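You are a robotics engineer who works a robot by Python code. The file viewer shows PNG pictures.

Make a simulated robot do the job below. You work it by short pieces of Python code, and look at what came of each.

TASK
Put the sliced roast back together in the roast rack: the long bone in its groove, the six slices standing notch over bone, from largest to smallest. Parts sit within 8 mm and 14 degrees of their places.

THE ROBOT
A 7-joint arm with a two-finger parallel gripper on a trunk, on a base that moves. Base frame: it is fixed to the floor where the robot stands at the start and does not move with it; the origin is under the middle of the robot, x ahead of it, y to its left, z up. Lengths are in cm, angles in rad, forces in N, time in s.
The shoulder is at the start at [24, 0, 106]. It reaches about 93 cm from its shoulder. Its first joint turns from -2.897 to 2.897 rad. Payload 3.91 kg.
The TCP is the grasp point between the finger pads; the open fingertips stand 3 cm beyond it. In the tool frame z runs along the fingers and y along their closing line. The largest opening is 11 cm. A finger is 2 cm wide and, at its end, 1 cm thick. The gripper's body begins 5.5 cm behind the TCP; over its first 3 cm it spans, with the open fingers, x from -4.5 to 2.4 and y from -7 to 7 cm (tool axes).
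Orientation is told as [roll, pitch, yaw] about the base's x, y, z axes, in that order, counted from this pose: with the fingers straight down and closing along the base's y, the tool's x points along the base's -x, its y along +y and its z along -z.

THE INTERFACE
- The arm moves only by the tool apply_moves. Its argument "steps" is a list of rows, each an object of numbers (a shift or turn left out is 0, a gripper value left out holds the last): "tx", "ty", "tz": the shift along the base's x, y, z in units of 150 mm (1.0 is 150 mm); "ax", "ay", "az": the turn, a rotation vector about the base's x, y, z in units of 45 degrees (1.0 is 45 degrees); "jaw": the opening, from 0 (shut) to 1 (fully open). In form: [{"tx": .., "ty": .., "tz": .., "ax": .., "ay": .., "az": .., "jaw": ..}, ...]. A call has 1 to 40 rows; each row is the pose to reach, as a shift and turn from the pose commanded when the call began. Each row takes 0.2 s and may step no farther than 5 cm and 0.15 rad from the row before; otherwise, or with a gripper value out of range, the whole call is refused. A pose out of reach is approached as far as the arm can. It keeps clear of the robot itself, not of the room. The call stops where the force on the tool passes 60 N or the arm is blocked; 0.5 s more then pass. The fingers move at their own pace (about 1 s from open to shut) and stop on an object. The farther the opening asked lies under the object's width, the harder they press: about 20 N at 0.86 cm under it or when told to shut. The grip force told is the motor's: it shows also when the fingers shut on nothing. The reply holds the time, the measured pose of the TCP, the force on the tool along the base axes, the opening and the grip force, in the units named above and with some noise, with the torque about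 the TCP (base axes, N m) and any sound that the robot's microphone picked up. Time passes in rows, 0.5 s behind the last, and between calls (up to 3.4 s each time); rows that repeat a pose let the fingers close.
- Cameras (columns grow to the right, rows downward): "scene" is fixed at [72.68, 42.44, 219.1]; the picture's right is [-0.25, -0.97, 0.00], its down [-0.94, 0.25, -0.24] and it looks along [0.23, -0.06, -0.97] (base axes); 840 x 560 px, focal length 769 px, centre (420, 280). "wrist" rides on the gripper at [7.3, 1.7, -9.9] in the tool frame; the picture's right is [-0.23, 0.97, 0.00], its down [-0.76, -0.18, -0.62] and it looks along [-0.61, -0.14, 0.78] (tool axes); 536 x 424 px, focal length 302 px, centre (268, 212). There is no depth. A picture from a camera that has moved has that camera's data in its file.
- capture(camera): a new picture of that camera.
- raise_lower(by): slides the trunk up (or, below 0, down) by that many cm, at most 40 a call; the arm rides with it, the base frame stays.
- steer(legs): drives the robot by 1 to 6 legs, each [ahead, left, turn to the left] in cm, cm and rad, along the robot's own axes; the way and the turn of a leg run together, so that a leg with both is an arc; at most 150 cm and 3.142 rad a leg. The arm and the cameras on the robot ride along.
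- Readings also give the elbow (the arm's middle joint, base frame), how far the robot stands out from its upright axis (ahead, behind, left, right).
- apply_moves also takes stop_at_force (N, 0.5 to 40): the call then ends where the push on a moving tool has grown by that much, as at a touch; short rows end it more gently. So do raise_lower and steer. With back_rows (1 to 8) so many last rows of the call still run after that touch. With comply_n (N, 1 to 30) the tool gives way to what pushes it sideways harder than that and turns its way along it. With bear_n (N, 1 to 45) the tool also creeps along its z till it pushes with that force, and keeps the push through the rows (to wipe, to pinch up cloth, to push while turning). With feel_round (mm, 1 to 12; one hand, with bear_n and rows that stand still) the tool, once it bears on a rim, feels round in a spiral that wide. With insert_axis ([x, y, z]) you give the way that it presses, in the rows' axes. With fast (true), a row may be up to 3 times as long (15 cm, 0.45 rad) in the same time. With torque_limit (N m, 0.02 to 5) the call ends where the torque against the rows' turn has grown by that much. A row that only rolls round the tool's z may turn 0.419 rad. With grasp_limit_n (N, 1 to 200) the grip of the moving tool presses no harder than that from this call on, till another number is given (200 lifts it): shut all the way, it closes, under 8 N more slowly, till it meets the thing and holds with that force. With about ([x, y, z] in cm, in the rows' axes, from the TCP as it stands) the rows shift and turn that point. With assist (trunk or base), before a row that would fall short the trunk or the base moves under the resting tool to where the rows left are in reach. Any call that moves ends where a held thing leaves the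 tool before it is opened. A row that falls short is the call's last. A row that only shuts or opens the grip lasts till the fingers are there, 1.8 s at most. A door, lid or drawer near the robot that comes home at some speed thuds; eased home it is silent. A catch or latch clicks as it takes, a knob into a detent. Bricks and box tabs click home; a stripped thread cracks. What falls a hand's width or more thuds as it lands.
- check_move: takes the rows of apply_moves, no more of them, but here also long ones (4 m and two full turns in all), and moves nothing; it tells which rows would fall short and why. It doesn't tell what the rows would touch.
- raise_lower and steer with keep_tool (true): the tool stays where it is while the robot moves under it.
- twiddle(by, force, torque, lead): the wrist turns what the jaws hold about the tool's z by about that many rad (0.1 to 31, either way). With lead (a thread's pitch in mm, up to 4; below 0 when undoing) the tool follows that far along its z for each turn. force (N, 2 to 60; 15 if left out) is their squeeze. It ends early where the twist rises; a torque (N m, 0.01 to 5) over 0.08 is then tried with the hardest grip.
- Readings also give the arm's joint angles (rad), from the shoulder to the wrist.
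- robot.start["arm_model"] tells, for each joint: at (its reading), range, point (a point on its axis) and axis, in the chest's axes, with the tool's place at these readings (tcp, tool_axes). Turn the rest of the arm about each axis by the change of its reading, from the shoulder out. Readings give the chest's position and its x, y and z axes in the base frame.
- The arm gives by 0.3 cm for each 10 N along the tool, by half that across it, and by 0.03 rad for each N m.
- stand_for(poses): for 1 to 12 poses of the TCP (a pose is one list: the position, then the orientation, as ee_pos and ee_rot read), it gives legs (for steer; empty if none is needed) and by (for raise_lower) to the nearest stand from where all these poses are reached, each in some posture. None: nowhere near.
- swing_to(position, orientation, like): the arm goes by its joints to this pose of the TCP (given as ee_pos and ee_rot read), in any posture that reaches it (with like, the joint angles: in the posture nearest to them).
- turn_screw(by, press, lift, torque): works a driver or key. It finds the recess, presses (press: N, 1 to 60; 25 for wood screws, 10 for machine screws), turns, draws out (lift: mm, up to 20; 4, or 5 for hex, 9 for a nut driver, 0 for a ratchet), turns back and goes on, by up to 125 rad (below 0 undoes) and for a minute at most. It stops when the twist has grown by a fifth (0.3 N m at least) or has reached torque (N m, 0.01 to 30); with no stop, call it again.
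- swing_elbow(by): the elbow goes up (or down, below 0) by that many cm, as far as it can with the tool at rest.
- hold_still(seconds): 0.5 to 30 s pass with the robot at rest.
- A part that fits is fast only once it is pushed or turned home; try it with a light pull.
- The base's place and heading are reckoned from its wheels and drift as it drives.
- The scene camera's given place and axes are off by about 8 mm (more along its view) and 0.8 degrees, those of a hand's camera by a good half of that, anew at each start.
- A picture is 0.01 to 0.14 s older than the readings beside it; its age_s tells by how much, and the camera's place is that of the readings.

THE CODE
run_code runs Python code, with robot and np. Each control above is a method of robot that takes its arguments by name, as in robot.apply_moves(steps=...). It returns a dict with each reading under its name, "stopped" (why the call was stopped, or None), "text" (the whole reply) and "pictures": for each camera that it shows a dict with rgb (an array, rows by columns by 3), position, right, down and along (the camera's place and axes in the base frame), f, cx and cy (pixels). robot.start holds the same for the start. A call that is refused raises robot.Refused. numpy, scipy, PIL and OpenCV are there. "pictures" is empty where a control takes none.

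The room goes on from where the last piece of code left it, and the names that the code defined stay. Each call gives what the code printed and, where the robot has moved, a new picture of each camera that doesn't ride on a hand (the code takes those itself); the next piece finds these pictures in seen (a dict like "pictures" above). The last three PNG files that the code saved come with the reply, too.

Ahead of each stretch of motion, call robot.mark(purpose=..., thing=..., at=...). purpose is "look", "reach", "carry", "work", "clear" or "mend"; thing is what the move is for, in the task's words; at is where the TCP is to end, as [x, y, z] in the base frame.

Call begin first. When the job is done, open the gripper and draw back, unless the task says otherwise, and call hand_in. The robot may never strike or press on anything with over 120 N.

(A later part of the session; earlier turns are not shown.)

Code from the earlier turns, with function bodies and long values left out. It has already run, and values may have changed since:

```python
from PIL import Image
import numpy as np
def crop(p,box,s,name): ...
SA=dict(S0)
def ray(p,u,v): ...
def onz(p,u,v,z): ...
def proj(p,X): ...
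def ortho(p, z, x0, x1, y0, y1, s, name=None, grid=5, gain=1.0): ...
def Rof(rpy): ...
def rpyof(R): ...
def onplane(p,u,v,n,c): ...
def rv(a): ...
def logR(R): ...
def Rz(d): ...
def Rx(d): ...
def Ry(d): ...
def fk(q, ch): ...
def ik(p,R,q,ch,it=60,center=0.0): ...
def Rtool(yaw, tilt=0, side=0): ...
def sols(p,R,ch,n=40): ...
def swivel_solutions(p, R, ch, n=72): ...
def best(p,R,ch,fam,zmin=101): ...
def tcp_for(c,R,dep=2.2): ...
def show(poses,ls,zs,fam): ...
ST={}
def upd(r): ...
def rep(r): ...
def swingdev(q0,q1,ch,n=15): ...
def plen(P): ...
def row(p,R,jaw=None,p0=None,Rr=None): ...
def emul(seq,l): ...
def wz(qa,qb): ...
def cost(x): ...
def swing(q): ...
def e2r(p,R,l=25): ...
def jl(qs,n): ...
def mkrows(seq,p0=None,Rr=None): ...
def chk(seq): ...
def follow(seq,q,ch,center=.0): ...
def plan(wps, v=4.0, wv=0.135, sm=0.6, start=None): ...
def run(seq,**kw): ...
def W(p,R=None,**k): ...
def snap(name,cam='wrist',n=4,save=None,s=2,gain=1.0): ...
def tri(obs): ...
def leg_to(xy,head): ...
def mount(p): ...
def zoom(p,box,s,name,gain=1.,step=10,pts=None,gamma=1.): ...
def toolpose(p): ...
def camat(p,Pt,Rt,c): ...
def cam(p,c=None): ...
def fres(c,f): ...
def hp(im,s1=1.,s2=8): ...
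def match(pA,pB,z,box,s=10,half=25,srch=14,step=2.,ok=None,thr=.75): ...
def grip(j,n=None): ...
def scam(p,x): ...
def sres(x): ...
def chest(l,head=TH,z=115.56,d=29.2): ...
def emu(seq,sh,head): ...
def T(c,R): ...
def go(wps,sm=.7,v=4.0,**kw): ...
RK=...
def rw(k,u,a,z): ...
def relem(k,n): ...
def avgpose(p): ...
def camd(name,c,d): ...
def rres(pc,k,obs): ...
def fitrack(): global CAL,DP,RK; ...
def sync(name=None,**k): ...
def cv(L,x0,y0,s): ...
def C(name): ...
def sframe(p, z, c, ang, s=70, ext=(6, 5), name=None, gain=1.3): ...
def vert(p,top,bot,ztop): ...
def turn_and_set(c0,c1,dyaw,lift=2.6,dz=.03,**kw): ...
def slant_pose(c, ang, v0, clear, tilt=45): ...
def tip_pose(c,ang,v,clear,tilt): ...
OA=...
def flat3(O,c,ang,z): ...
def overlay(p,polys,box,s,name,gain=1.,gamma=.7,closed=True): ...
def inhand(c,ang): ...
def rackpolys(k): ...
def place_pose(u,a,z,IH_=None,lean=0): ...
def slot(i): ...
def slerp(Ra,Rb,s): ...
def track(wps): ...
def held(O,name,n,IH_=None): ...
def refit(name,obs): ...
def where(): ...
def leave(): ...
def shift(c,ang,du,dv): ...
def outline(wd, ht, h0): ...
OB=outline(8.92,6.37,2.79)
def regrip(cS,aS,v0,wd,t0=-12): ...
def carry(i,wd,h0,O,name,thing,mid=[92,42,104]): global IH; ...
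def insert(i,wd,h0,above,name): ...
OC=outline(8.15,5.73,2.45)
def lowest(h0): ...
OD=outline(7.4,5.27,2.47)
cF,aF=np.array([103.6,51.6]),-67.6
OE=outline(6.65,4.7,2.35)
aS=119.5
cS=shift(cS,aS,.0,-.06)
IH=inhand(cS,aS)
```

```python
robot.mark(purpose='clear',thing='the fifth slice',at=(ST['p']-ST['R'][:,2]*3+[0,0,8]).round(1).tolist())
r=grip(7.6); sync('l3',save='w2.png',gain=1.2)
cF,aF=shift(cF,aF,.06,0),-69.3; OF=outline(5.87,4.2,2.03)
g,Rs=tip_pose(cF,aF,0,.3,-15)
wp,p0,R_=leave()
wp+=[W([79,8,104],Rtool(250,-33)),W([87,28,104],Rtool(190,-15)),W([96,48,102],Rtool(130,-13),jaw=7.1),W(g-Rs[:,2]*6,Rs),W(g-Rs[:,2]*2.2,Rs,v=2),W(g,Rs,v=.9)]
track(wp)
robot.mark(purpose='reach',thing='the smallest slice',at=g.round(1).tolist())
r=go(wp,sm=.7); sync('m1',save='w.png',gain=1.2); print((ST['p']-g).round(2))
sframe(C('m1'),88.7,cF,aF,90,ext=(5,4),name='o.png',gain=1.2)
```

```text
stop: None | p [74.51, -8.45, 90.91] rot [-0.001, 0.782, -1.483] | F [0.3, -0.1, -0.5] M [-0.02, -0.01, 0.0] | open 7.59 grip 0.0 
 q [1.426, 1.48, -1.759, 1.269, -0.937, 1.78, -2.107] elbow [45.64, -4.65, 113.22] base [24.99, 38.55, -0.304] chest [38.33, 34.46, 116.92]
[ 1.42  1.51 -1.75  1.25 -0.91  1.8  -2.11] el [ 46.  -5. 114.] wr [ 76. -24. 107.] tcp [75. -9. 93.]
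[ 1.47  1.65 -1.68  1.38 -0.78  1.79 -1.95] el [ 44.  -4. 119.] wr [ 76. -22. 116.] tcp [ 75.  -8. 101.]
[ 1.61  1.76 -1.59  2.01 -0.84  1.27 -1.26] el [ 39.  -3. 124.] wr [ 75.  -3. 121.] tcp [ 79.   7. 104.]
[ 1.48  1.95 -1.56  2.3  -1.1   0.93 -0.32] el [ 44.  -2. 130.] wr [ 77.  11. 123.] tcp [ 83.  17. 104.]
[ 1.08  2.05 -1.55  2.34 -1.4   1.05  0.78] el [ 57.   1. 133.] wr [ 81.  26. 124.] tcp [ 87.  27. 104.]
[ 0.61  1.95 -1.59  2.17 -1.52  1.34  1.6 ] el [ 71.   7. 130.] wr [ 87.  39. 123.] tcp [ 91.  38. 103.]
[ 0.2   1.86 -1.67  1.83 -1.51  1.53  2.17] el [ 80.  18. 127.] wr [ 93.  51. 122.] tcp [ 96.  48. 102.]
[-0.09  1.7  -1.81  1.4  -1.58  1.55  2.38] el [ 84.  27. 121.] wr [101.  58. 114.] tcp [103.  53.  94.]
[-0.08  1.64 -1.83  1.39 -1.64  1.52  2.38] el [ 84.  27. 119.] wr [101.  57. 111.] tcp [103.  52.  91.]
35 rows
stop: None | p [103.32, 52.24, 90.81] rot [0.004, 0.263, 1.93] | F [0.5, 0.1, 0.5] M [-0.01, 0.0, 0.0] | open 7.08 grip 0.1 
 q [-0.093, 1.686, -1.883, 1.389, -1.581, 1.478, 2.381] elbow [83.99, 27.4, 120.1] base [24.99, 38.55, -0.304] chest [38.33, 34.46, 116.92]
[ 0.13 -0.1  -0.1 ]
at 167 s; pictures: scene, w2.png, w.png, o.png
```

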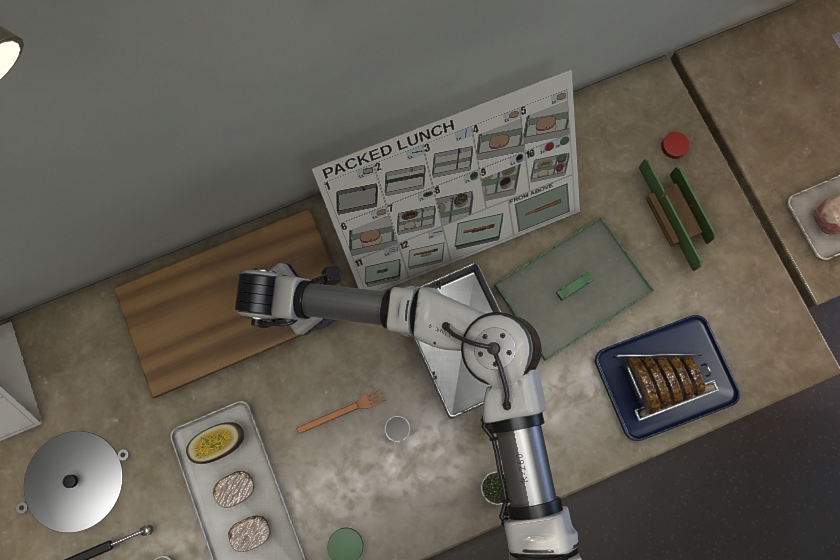

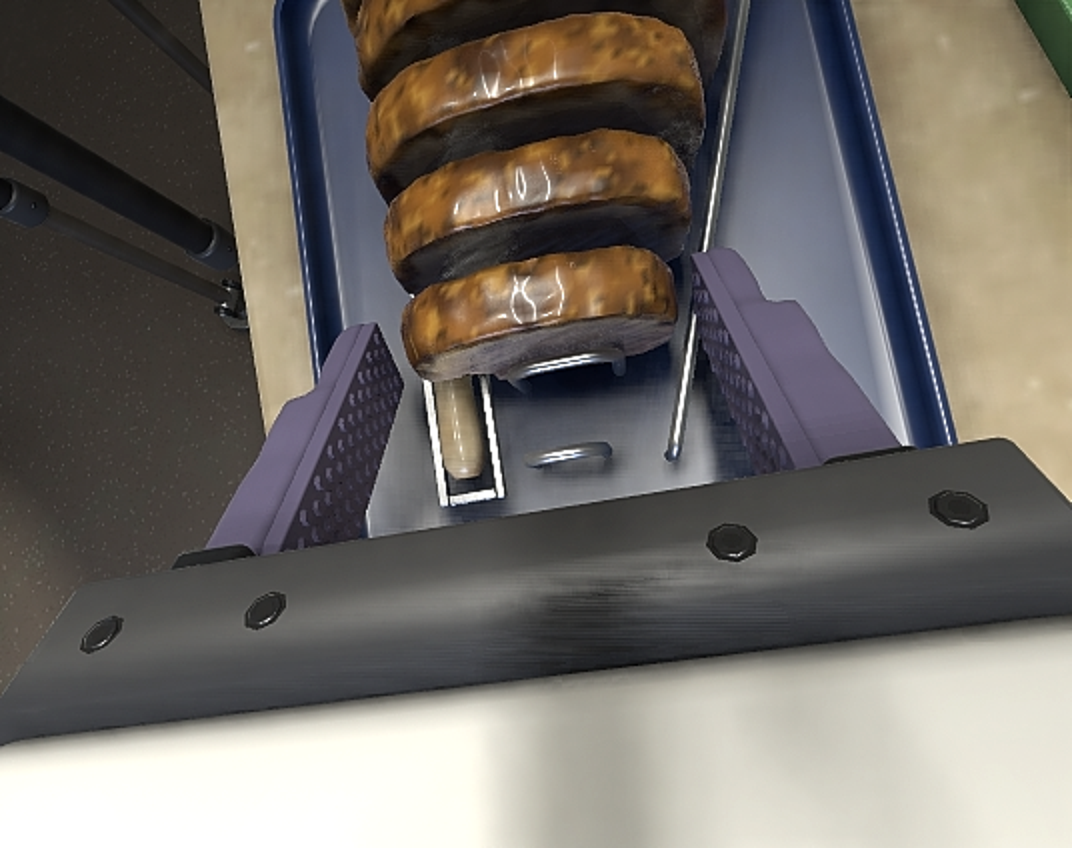

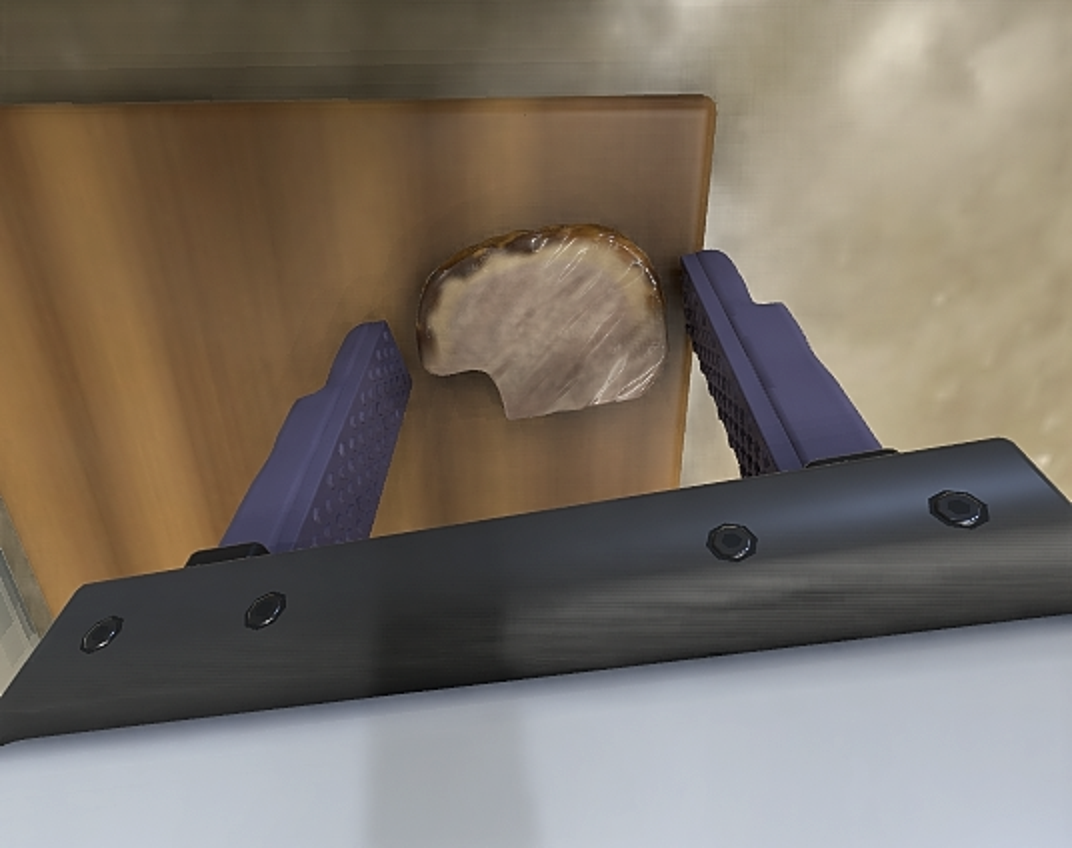

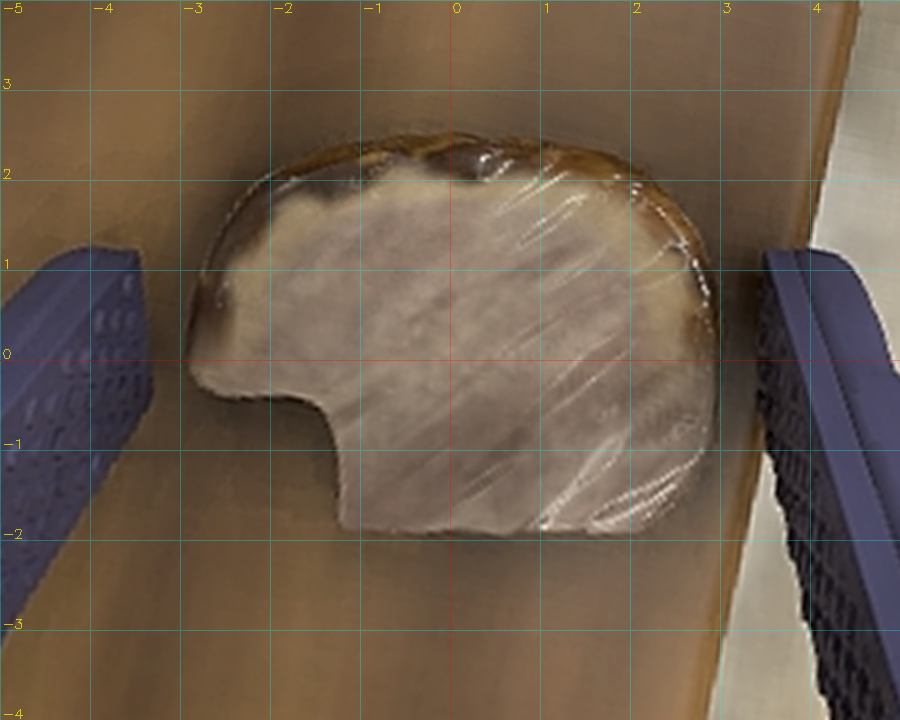

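```python
r=grip(0,9); sync('m2'); assert 5.6<r['opening']<6.2
OF=outline(5.9,4.35,2.03)
cF0=shift(cF,aF,-.08,.13); cS=np.array([103.5,60.]); aS=114.
robot.mark(purpose='carry',thing='the smallest slice',at=[103.8,59.3,90.8])
r,e=turn_and_set(cF0,cS,aS-(aF-1),lift=1.6)
sync('m3',save='w.png',gain=1.2); print((ST['p']-e).round(2))
sframe(C('m3'),88.7,cS,aS,90,ext=(5,4),name='o.png',gain=1.2)
```

```text
stop: None | p [103.33, 52.24, 90.81] rot [0.004, 0.263, 1.93] | F [0.4, 0.0, -0.2] M [0.02, 0.02, 0.0] | open 5.97 grip 7.6 
 q [-0.093, 1.686, -1.883, 1.389, -1.581, 1.478, 2.381] elbow [83.99, 27.4, 120.1] base [24.99, 38.55, -0.304] chest [38.33, 34.46, 116.92]
28 rows
stop: None | p [103.86, 59.28, 90.91] rot [-0.001, 0.261, -1.135] | F [-0.8, 0.5, -0.6] M [0.01, 0.03, -0.02] | open 5.97 grip 7.9 
 q [-0.065, 1.522, -1.677, 1.23, -1.351, 1.319, -1.054] elbow [83.79, 26.4, 114.74] base [24.99, 38.55, -0.304] chest [38.33, 34.45, 116.92]
[-0.05  0.06  0.18]
at 174 s; pictures: scene, w.png, o.png
```

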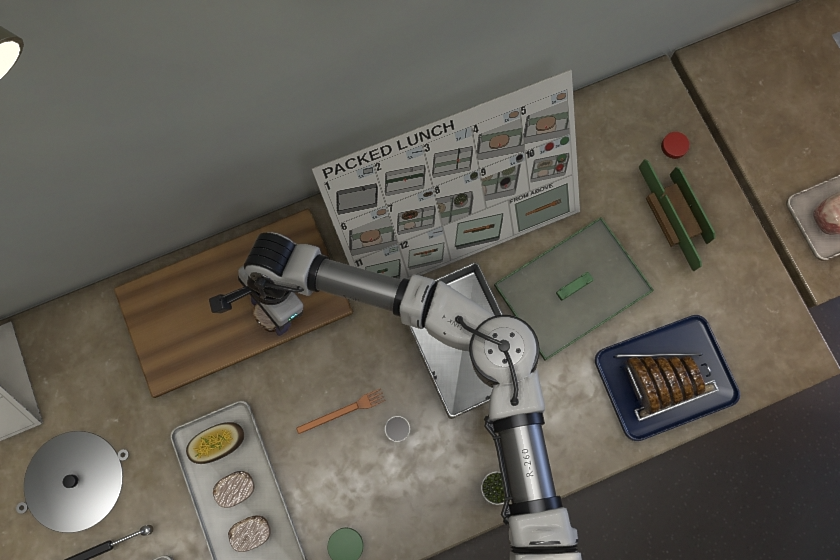

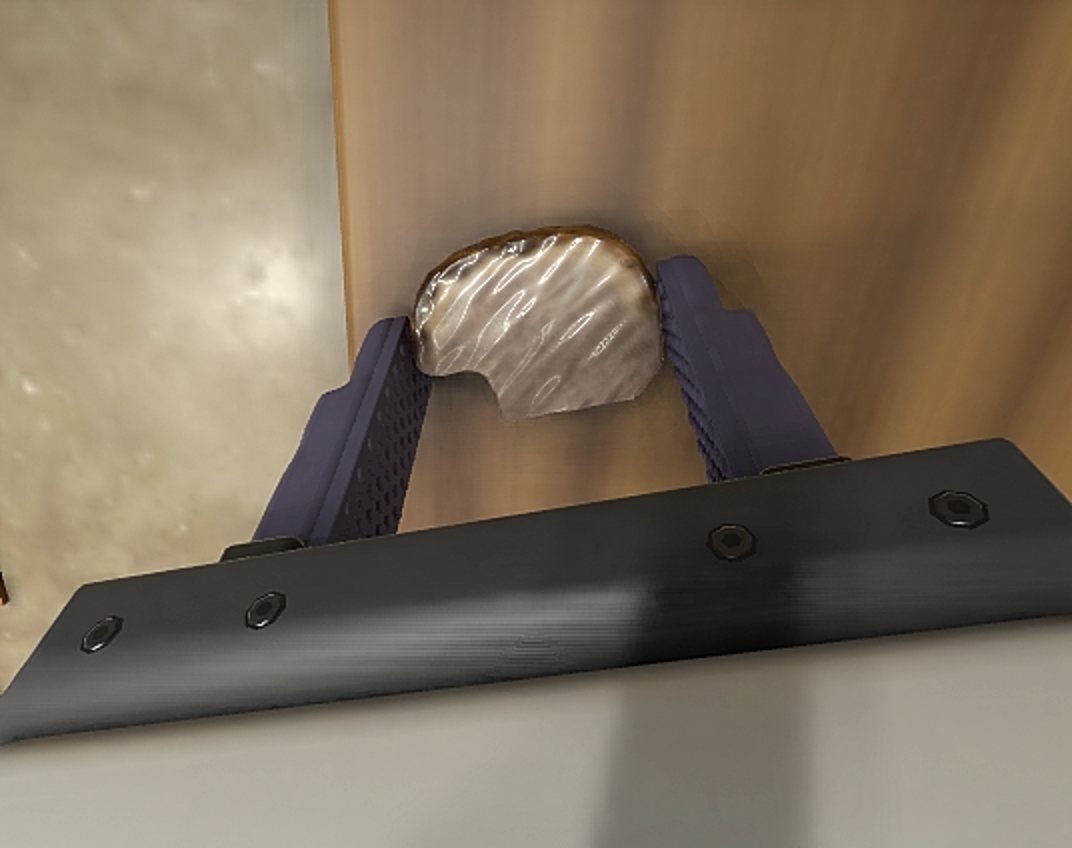

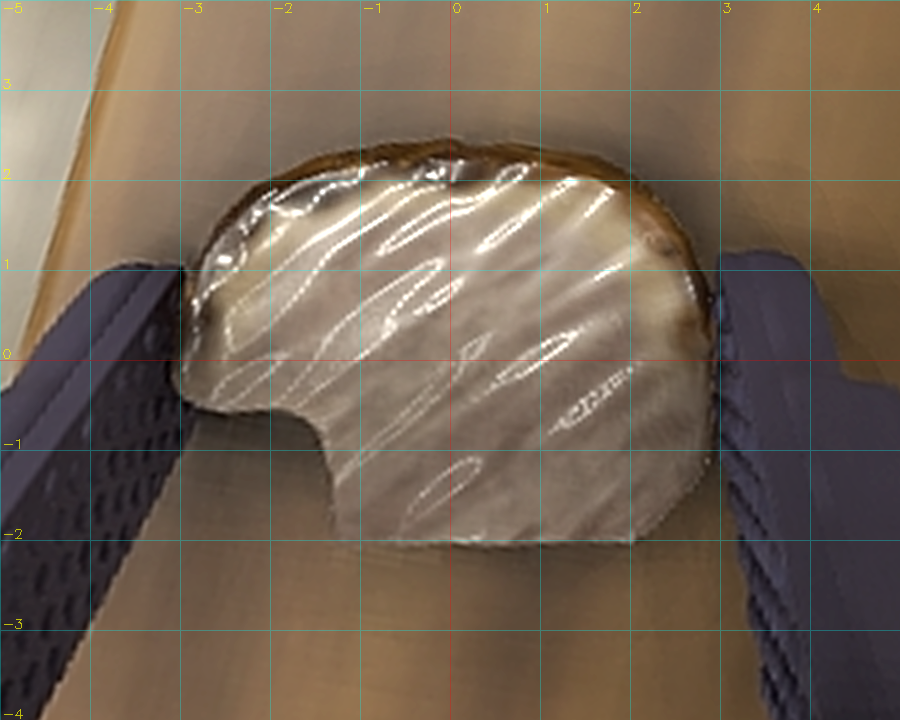

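```python
cS,aS=shift(cS,aS,-.08,0),114.5
robot.mark(purpose='reach',thing='the smallest slice',at=slant_pose(cS,aS,.15,.13)[0].round(1).tolist())
r=regrip(cS,aS,.15,5.95,t0=-15); sync('m4')
IH=inhand(cS,aS); print(IH[0]); IH[0][1]=0
overlay(C('m4'),[(held(OF,'m4',n),(0,200,255)) for n in(-.75,.75)],(160,85,380,220),6,'z1.png',1.3,.7)
```

```text
stop: None | p [103.86, 59.29, 90.9] rot [-0.001, 0.261, -1.135] | F [-0.7, -0.4, 0.2] M [-0.01, 0.0, -0.01] | open 6.93 grip 0.1 
 q [-0.065, 1.522, -1.677, 1.23, -1.351, 1.319, -1.054] elbow [83.9, 26.49, 114.77] base [24.99, 38.55, -0.304] chest [38.33, 34.46, 116.92]
11 rows
stop: None | p [102.76, 61.38, 90.43] rot [0.005, -0.781, -1.149] | F [-0.7, 0.0, 2.0] M [-0.06, 0.08, 0.0] | open 6.93 grip 0.1 
 q [-0.59, 1.656, -2.128, 1.023, -1.717, 1.733, -0.721] elbow [81.52, 44.68, 118.12] base [24.99, 38.55, -0.304] chest [38.32, 34.45, 116.93]
off [-0.06  0.09 -0.01]
stop: None | p [102.66, 61.32, 90.39] rot [0.001, -0.785, -1.144] | F [-1.1, -0.5, 3.4] M [-0.01, 0.01, 0.0] | open 5.94 grip 11.1 
 q [-0.592, 1.656, -2.129, 1.023, -1.716, 1.737, -0.723] elbow [81.52, 44.68, 118.12] base [25.0, 38.55, -0.304] chest [38.31, 34.45, 116.92]
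[0.40086273 0.11875469 2.75264704]
at 178 s; pictures: scene, z1.png
```

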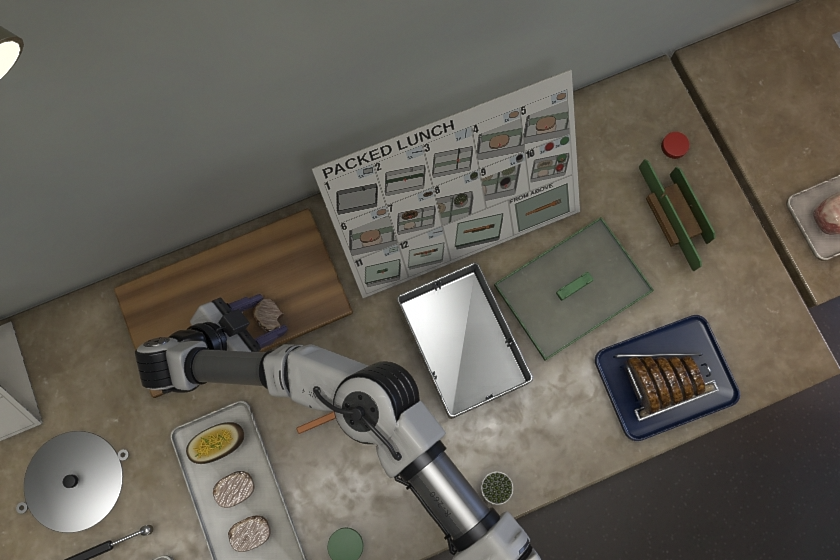

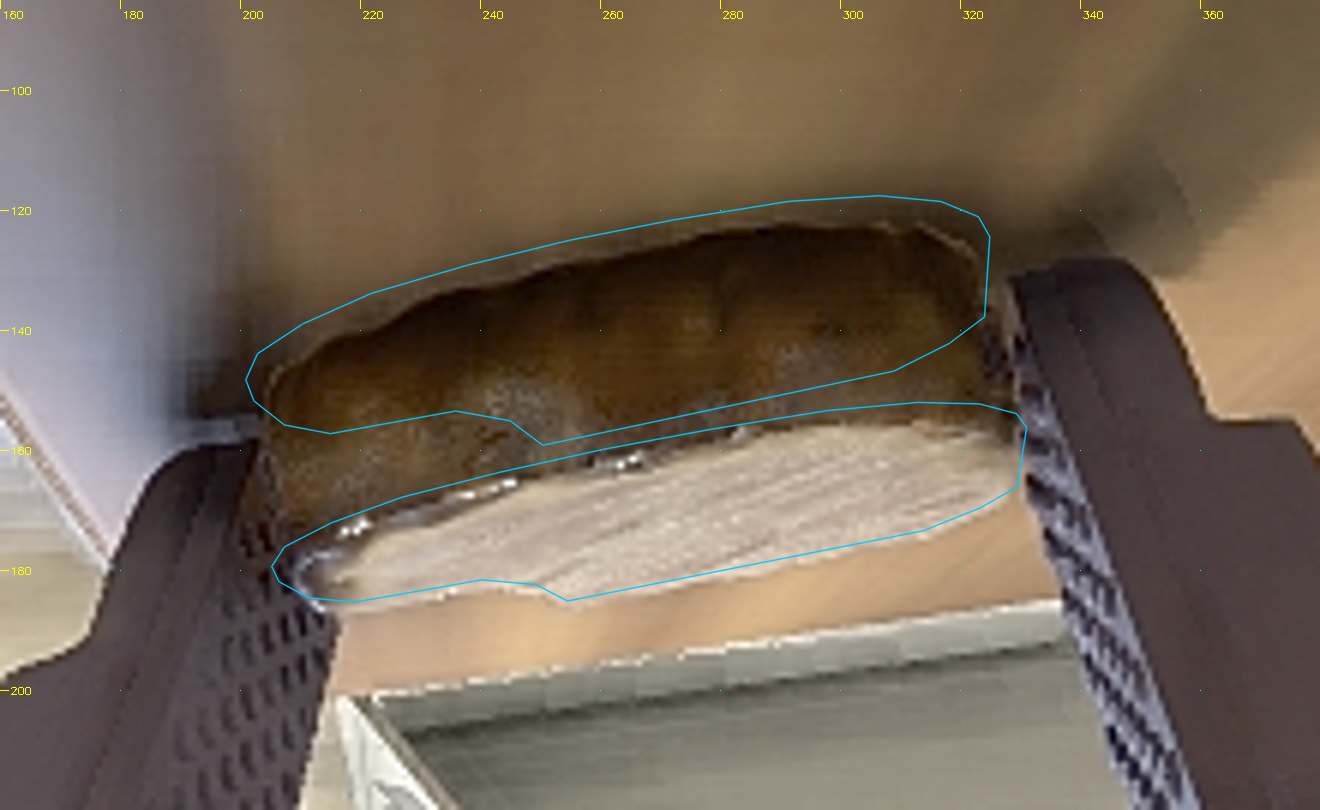

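```python
IH=(IH[0]+IH[1]@np.array([0,0,.08]),IH[1])
carry(5,5.94,2.03,OF,'n1','the smallest slice',mid=[90,39,104])
```

```text
29 rows
stop: None | p [74.39, -10.76, 93.62] rot [-0.001, 0.79, -1.488] | F [0.0, 0.0, 0.0] M [-0.02, -0.05, 0.02] | open 5.94 grip 11.1 
 q [1.398, 1.548, -1.758, 1.183, -0.867, 1.843, -2.142] elbow [46.36, -4.5, 114.12] base [24.99, 38.55, -0.304] chest [38.29, 34.48, 115.83]
(array([ 2.54, -5.47,  5.5 ]), array([ 0.2, -0.1,  0.1])) goal 2.47 -5.5002853747237115
at 184 s; pictures: scene, z1.png, z2.png
```

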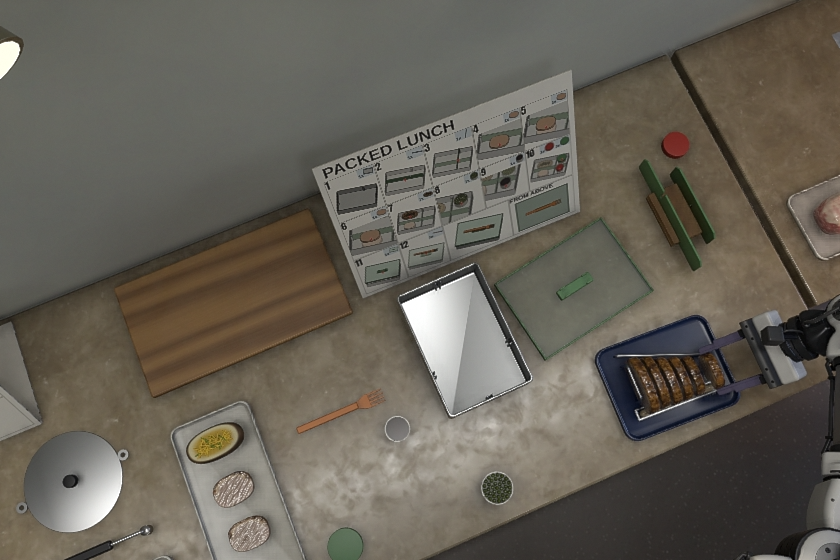

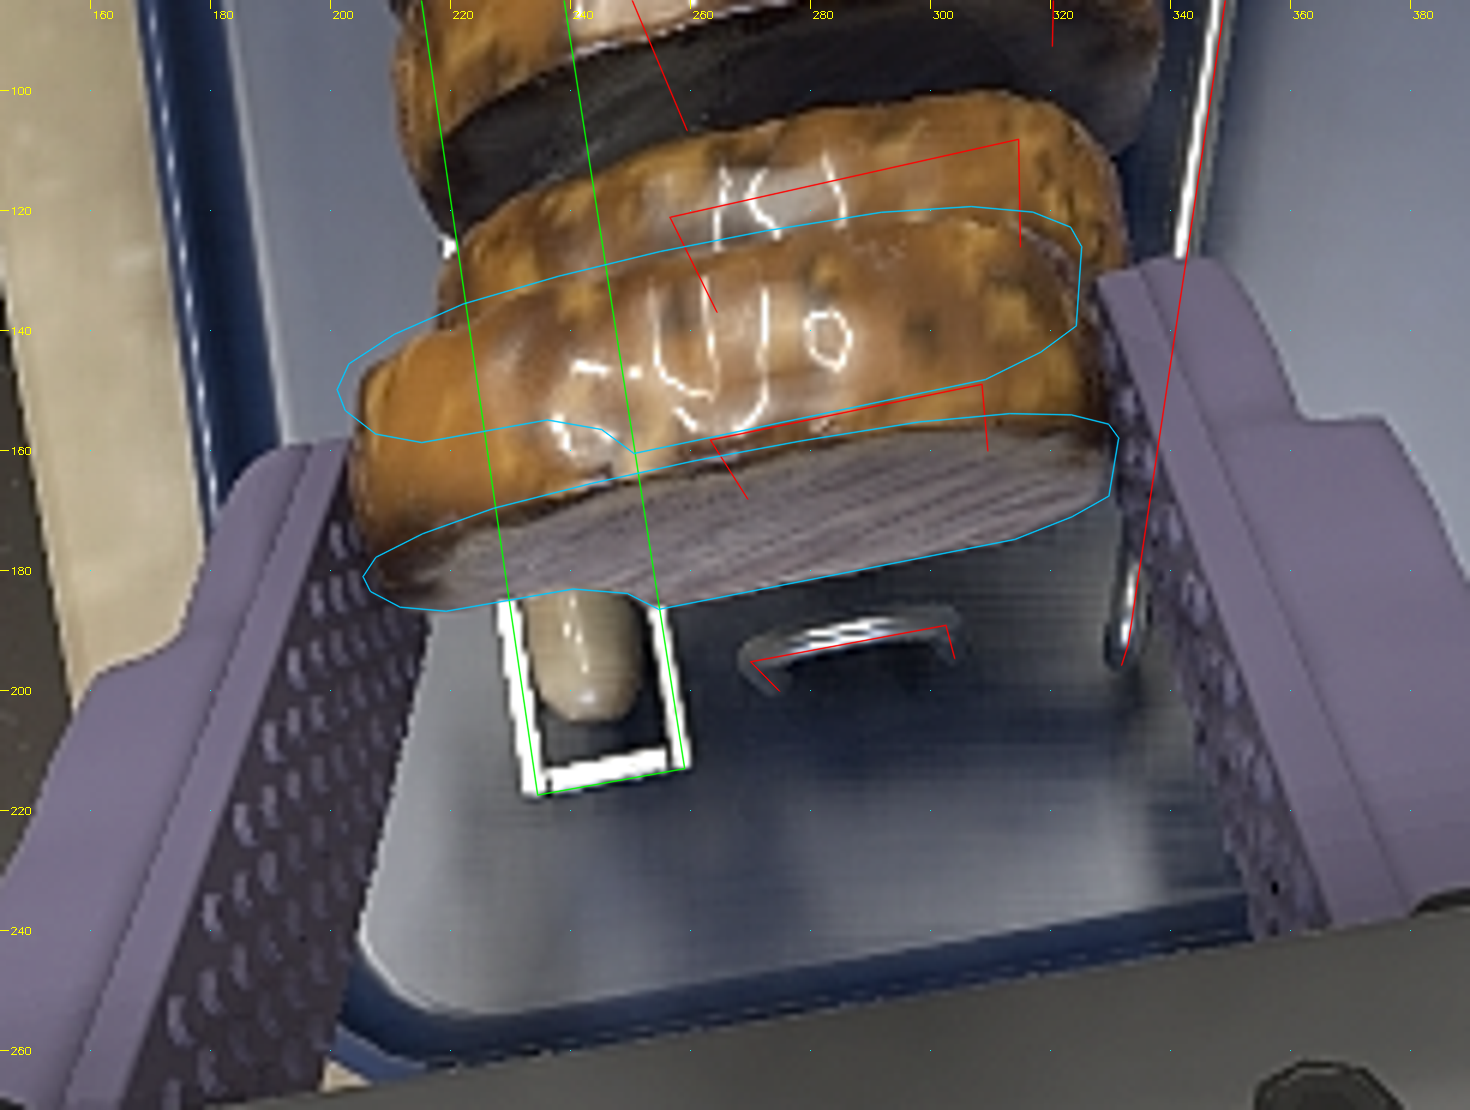

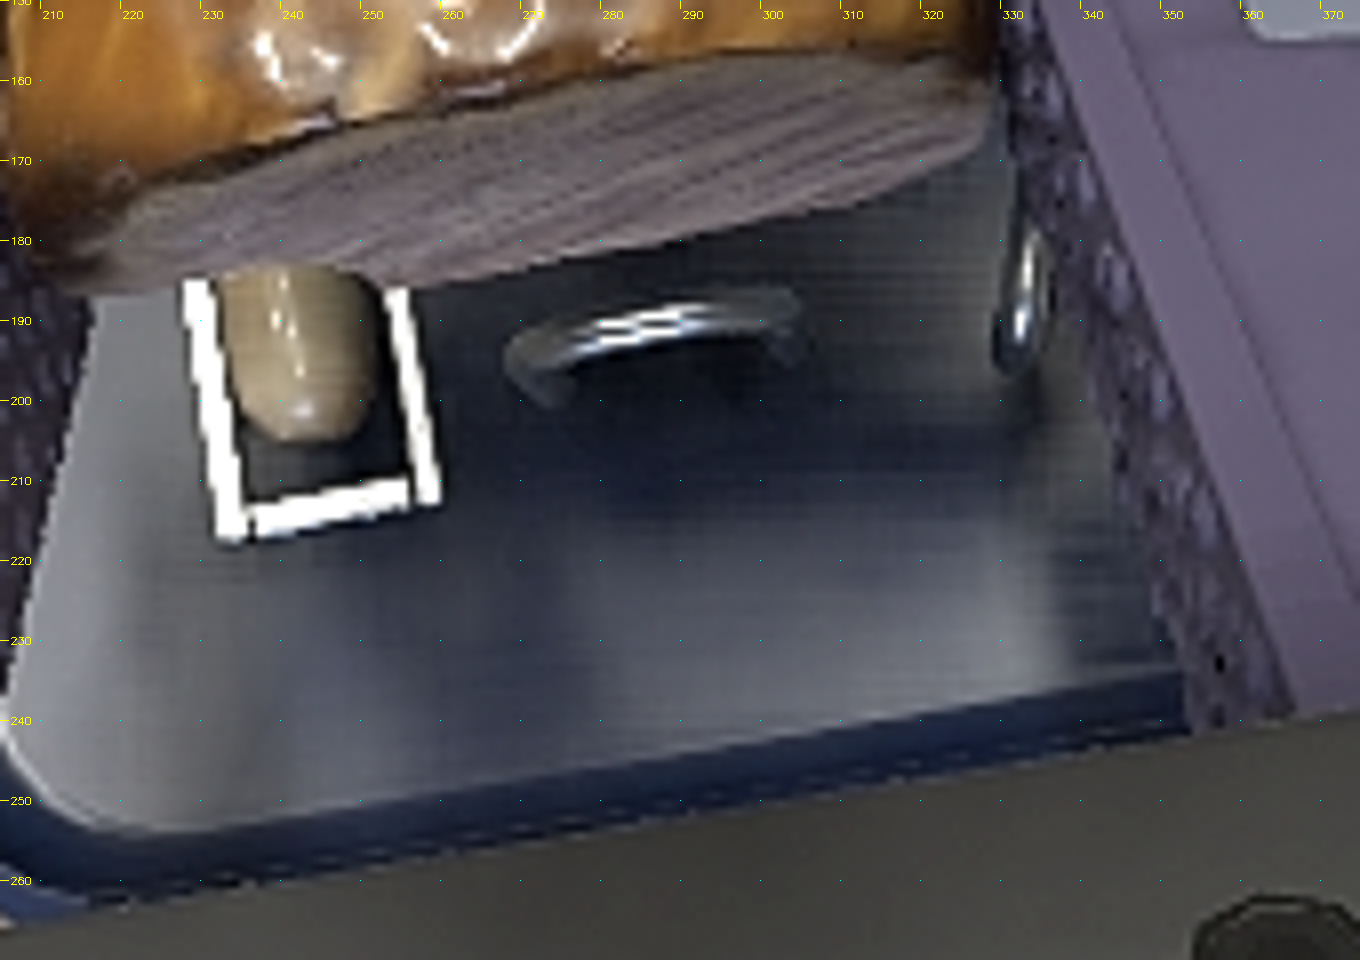

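```python
refit('n1',cv([('T6',615,329),('T6',690,316),('go',196,288),('go',231,530),('gi',396,295),('gi',429,492),('rt',1033,260),('gs',332,507)],205,150,8)+[('rt',347.6,87),('rt',341.7,126.7)])
print(where(),lowest(2.03))
r=insert(5,5.94,2.03,1.60-lowest(2.03),'n2')
```

```text
rack shift [-0.04  0.1   0.11] res [-0.   0.1  0.1  0.2  0.1 -0.1 -0.6 -0.3  0.1  0.1]
(array([ 2.56, -5.58,  5.5 ]), array([ 0.2, -0.1, -0. ])) 0.8632768134678832
7 rows
stop: stopped in row 7: the force on the tool changed by as much as was asked; the commanded pose now lies on the row's line, as far along as the tool got | p [74.26, -10.64, 90.68] rot [-0.001, 0.79, -1.488] | F [-0.4, -0.6, 1.0] M [-0.05, 0.02, -0.04] | open 5.92 grip 10.2 
 q [1.393, 1.508, -1.778, 1.169, -0.902, 1.819, -2.166] elbow [46.45, -4.68, 112.97] base [24.99, 38.55, -0.304] chest [38.28, 34.49, 115.83]
(array([ 2.44, -5.5 ,  2.6 ]), array([ 0.2, -0.1, -0.1])) goal 2.47 -5.5002853747237115 2.7667231865321167
at 187 s; pictures: scene, w.png
```

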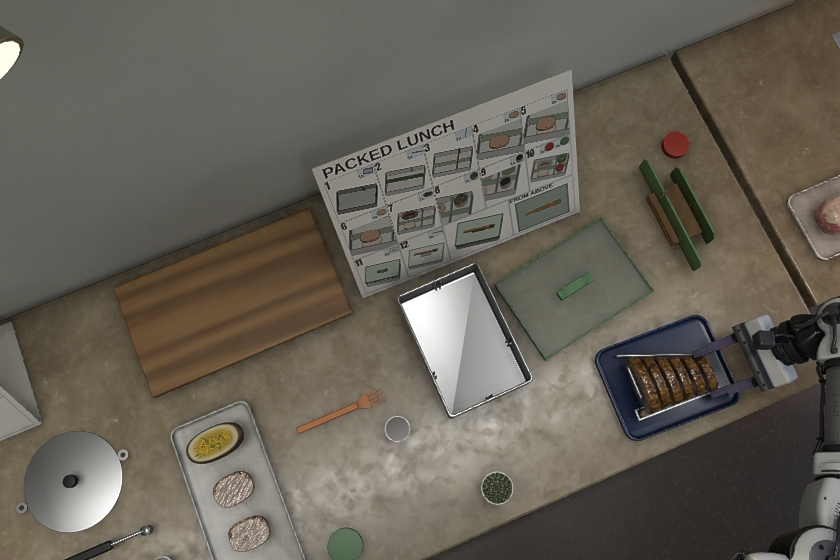

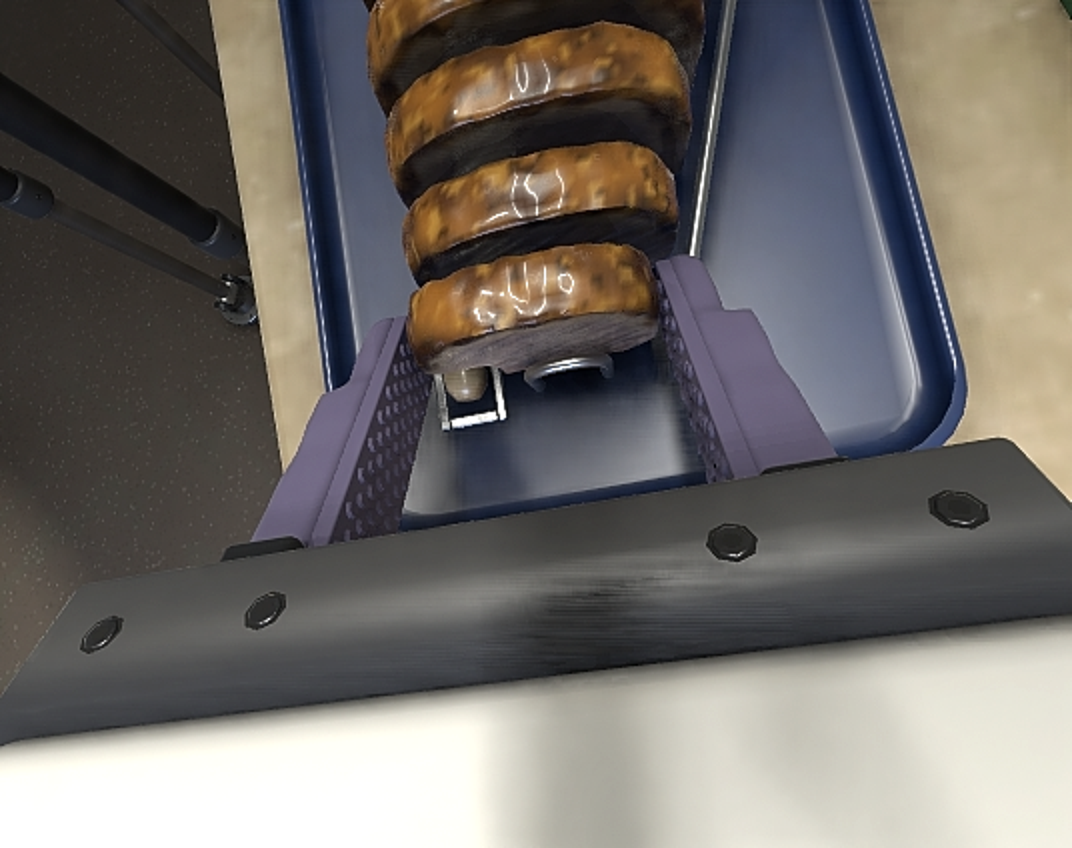

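```python
p0,R_=ST['p'].copy(),ST['R'].copy(); pe=p0+[-1,-6,13]
robot.mark(purpose='clear',thing='the smallest slice',at=pe.round(1).tolist())
r=run([(p0+[0,0,.15],R_,7.0)]*4); sync('n3',save='w2.png',gain=1.2)
wp,p0,R_=leave()
r=go([wp[0],W(p0+[-.3,-3,6],R_,v=3,jaw=9),W(pe,Rtool(275,-28),jaw=11)],sm=.7)
sync('z1',save='w.png',gain=1.2); sF=snap('sF','scene',n=8); crop(sF,(580,300,760,450),7,'rack.png')
```

```text
stop: None | p [74.32, -10.56, 91.09] rot [-0.002, 0.784, -1.492] | F [-0.7, -0.2, 0.2] M [0.01, 0.0, 0.0] | open 7.04 grip 0.0 
 q [1.396, 1.513, -1.775, 1.18, -0.901, 1.817, -2.157] elbow [46.6, -4.61, 112.98] base [24.99, 38.55, -0.304] chest [38.28, 34.49, 115.83]
8 rows
stop: None | p [73.18, -16.62, 103.68] rot [0.001, 0.488, -1.486] | F [0.7, -0.3, -0.1] M [0.01, 0.02, 0.0] | open 10.77 grip 0.1 
 q [1.431, 1.799, -1.737, 1.189, -0.906, 1.799, -2.197] elbow [45.53, -3.65, 123.24] base [25.0, 38.55, -0.304] chest [38.4, 34.56, 115.73]
at 190 s; pictures: scene, w2.png, w.png, rack.png
```

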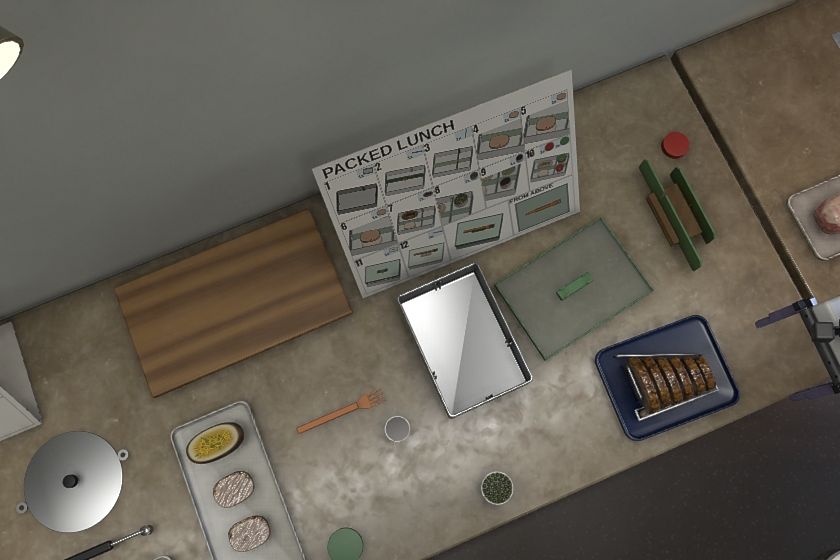

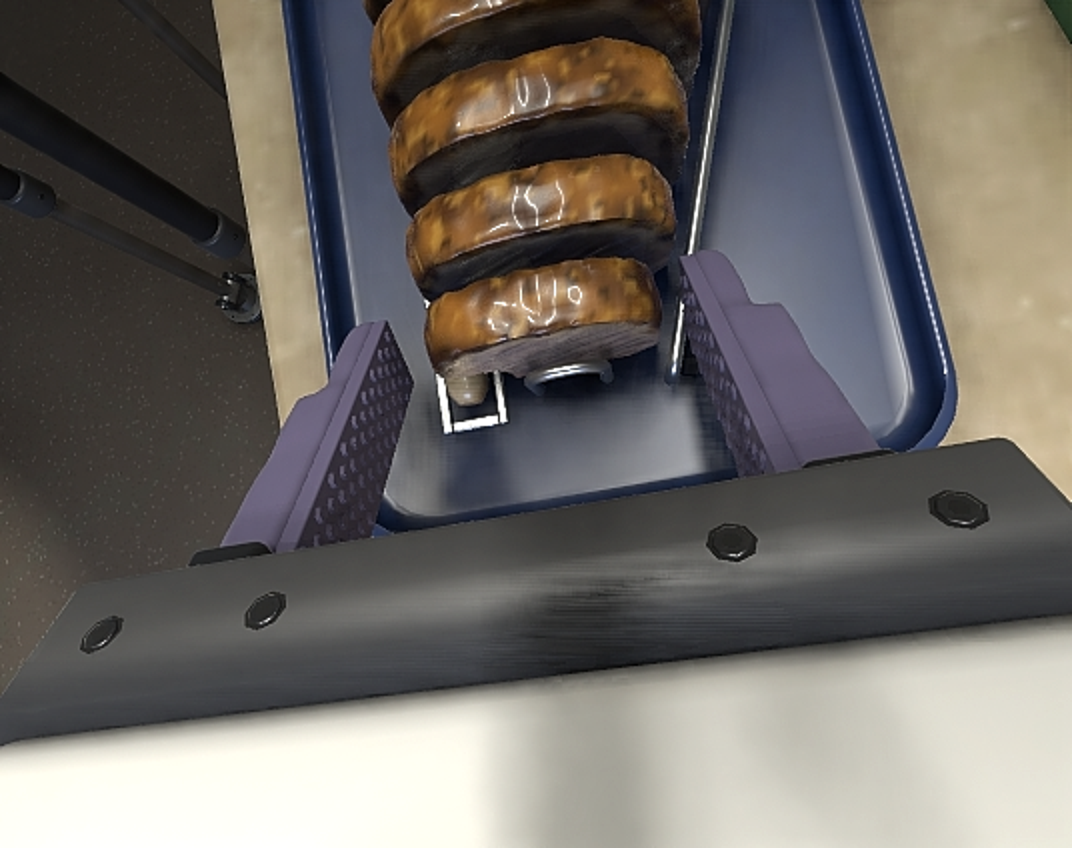

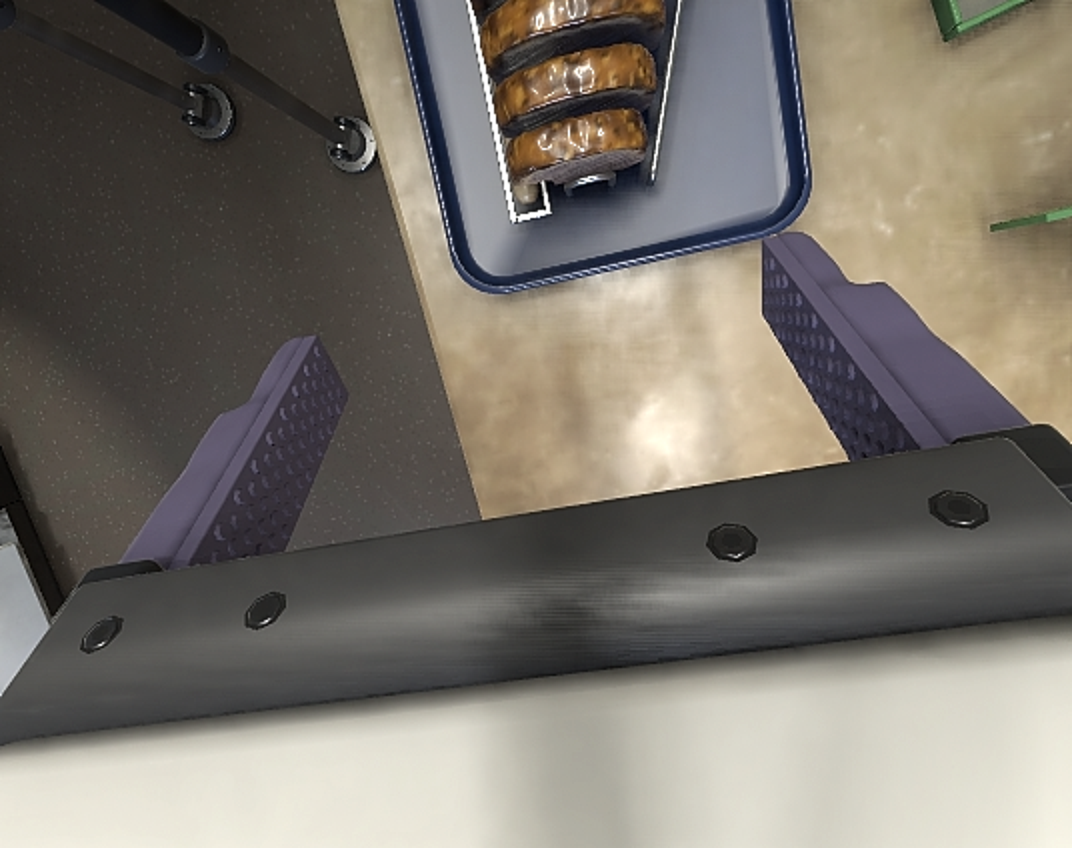

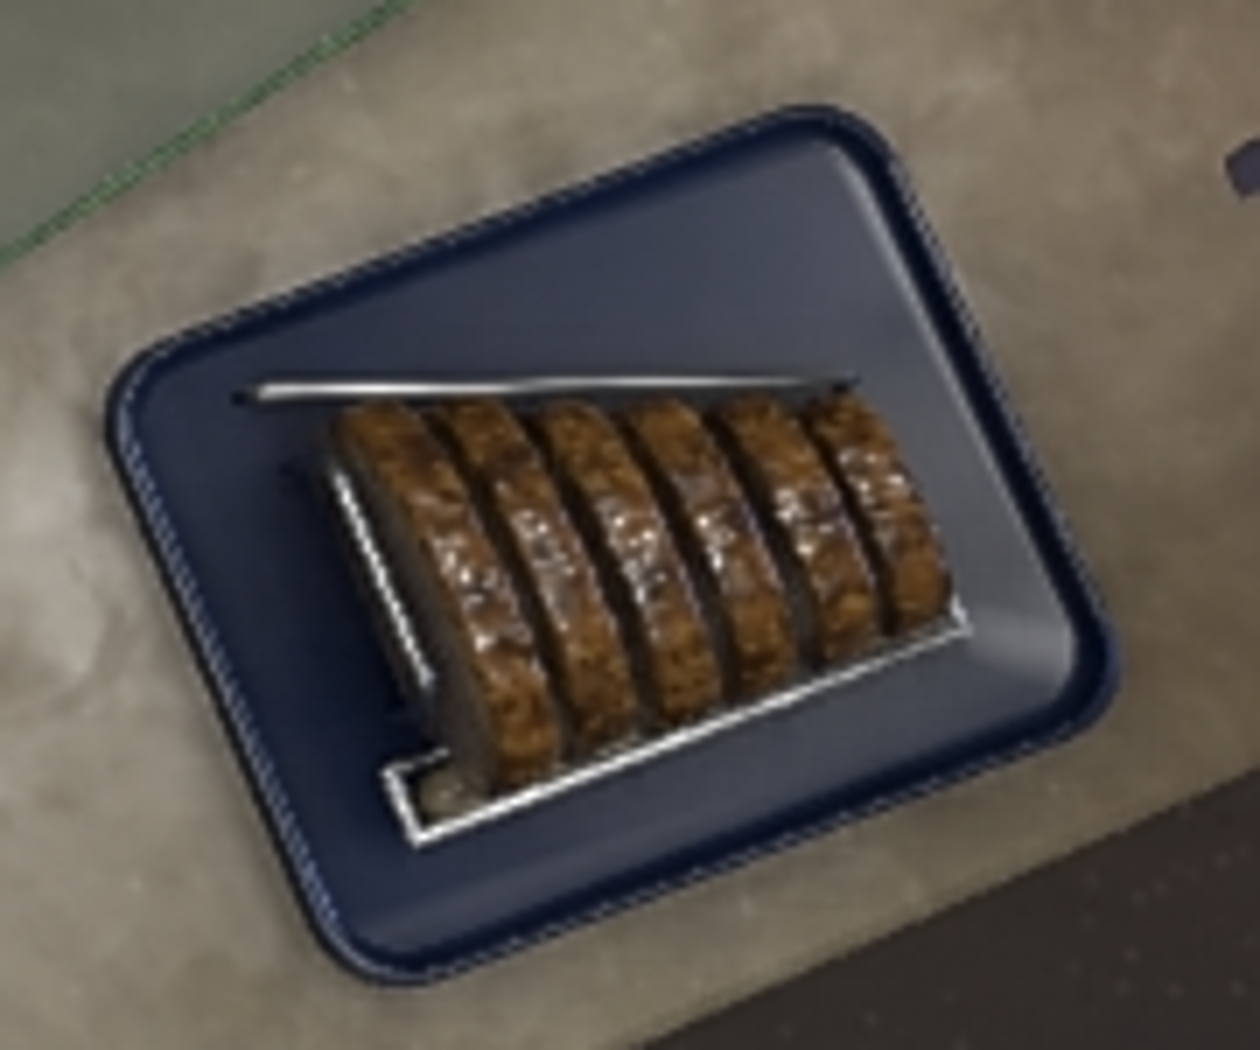

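```python
SL=[(OA,9.67,3.07),(OB,8.95,2.79),(OC,8.18,2.45),(OD,7.42,2.47),(OE,6.67,2.35),(OF,5.94,2.03)]
def seat(i,n):
    O,wd,h0=SL[i]; return np.array([rw(RK,wd/2-.5+u,slot(i)-n,h0+v) for u,v in O])
a=overlay(C('h3'),[(seat(i,n),(0,255,255) if n>0 else (0,255,0)) for i in(0,1,2) for n in(-.7,.7)],(150,0,390,210),4,None,1.2,.9)
b=overlay(C('n3'),[(seat(i,n),(0,255,255) if n>0 else (0,255,0)) for i in(3,4,5) for n in(-.7,.7)],(170,10,370,220),4,None,1.2,.9)
Image.fromarray(np.hstack([a,b])).save('z1.png')
overlay(C('z1'),[(seat(i,n),(0,255,255) if n>0 else (0,255,0)) for i in(3,4,5) for n in(-.7,.7)]+rackpolys(RK)[6:],(225,0,350,120),9,'z2.png',1.2,.9)
d=np.abs(sF['rgb'].astype(float)-SA['rgb']).max(2); Image.fromarray(np.clip(d*4,0,255).astype(np.uint8)).save('diff.png')
```

```text
at 190 s; pictures: z1.png, z2.png, diff.png
```

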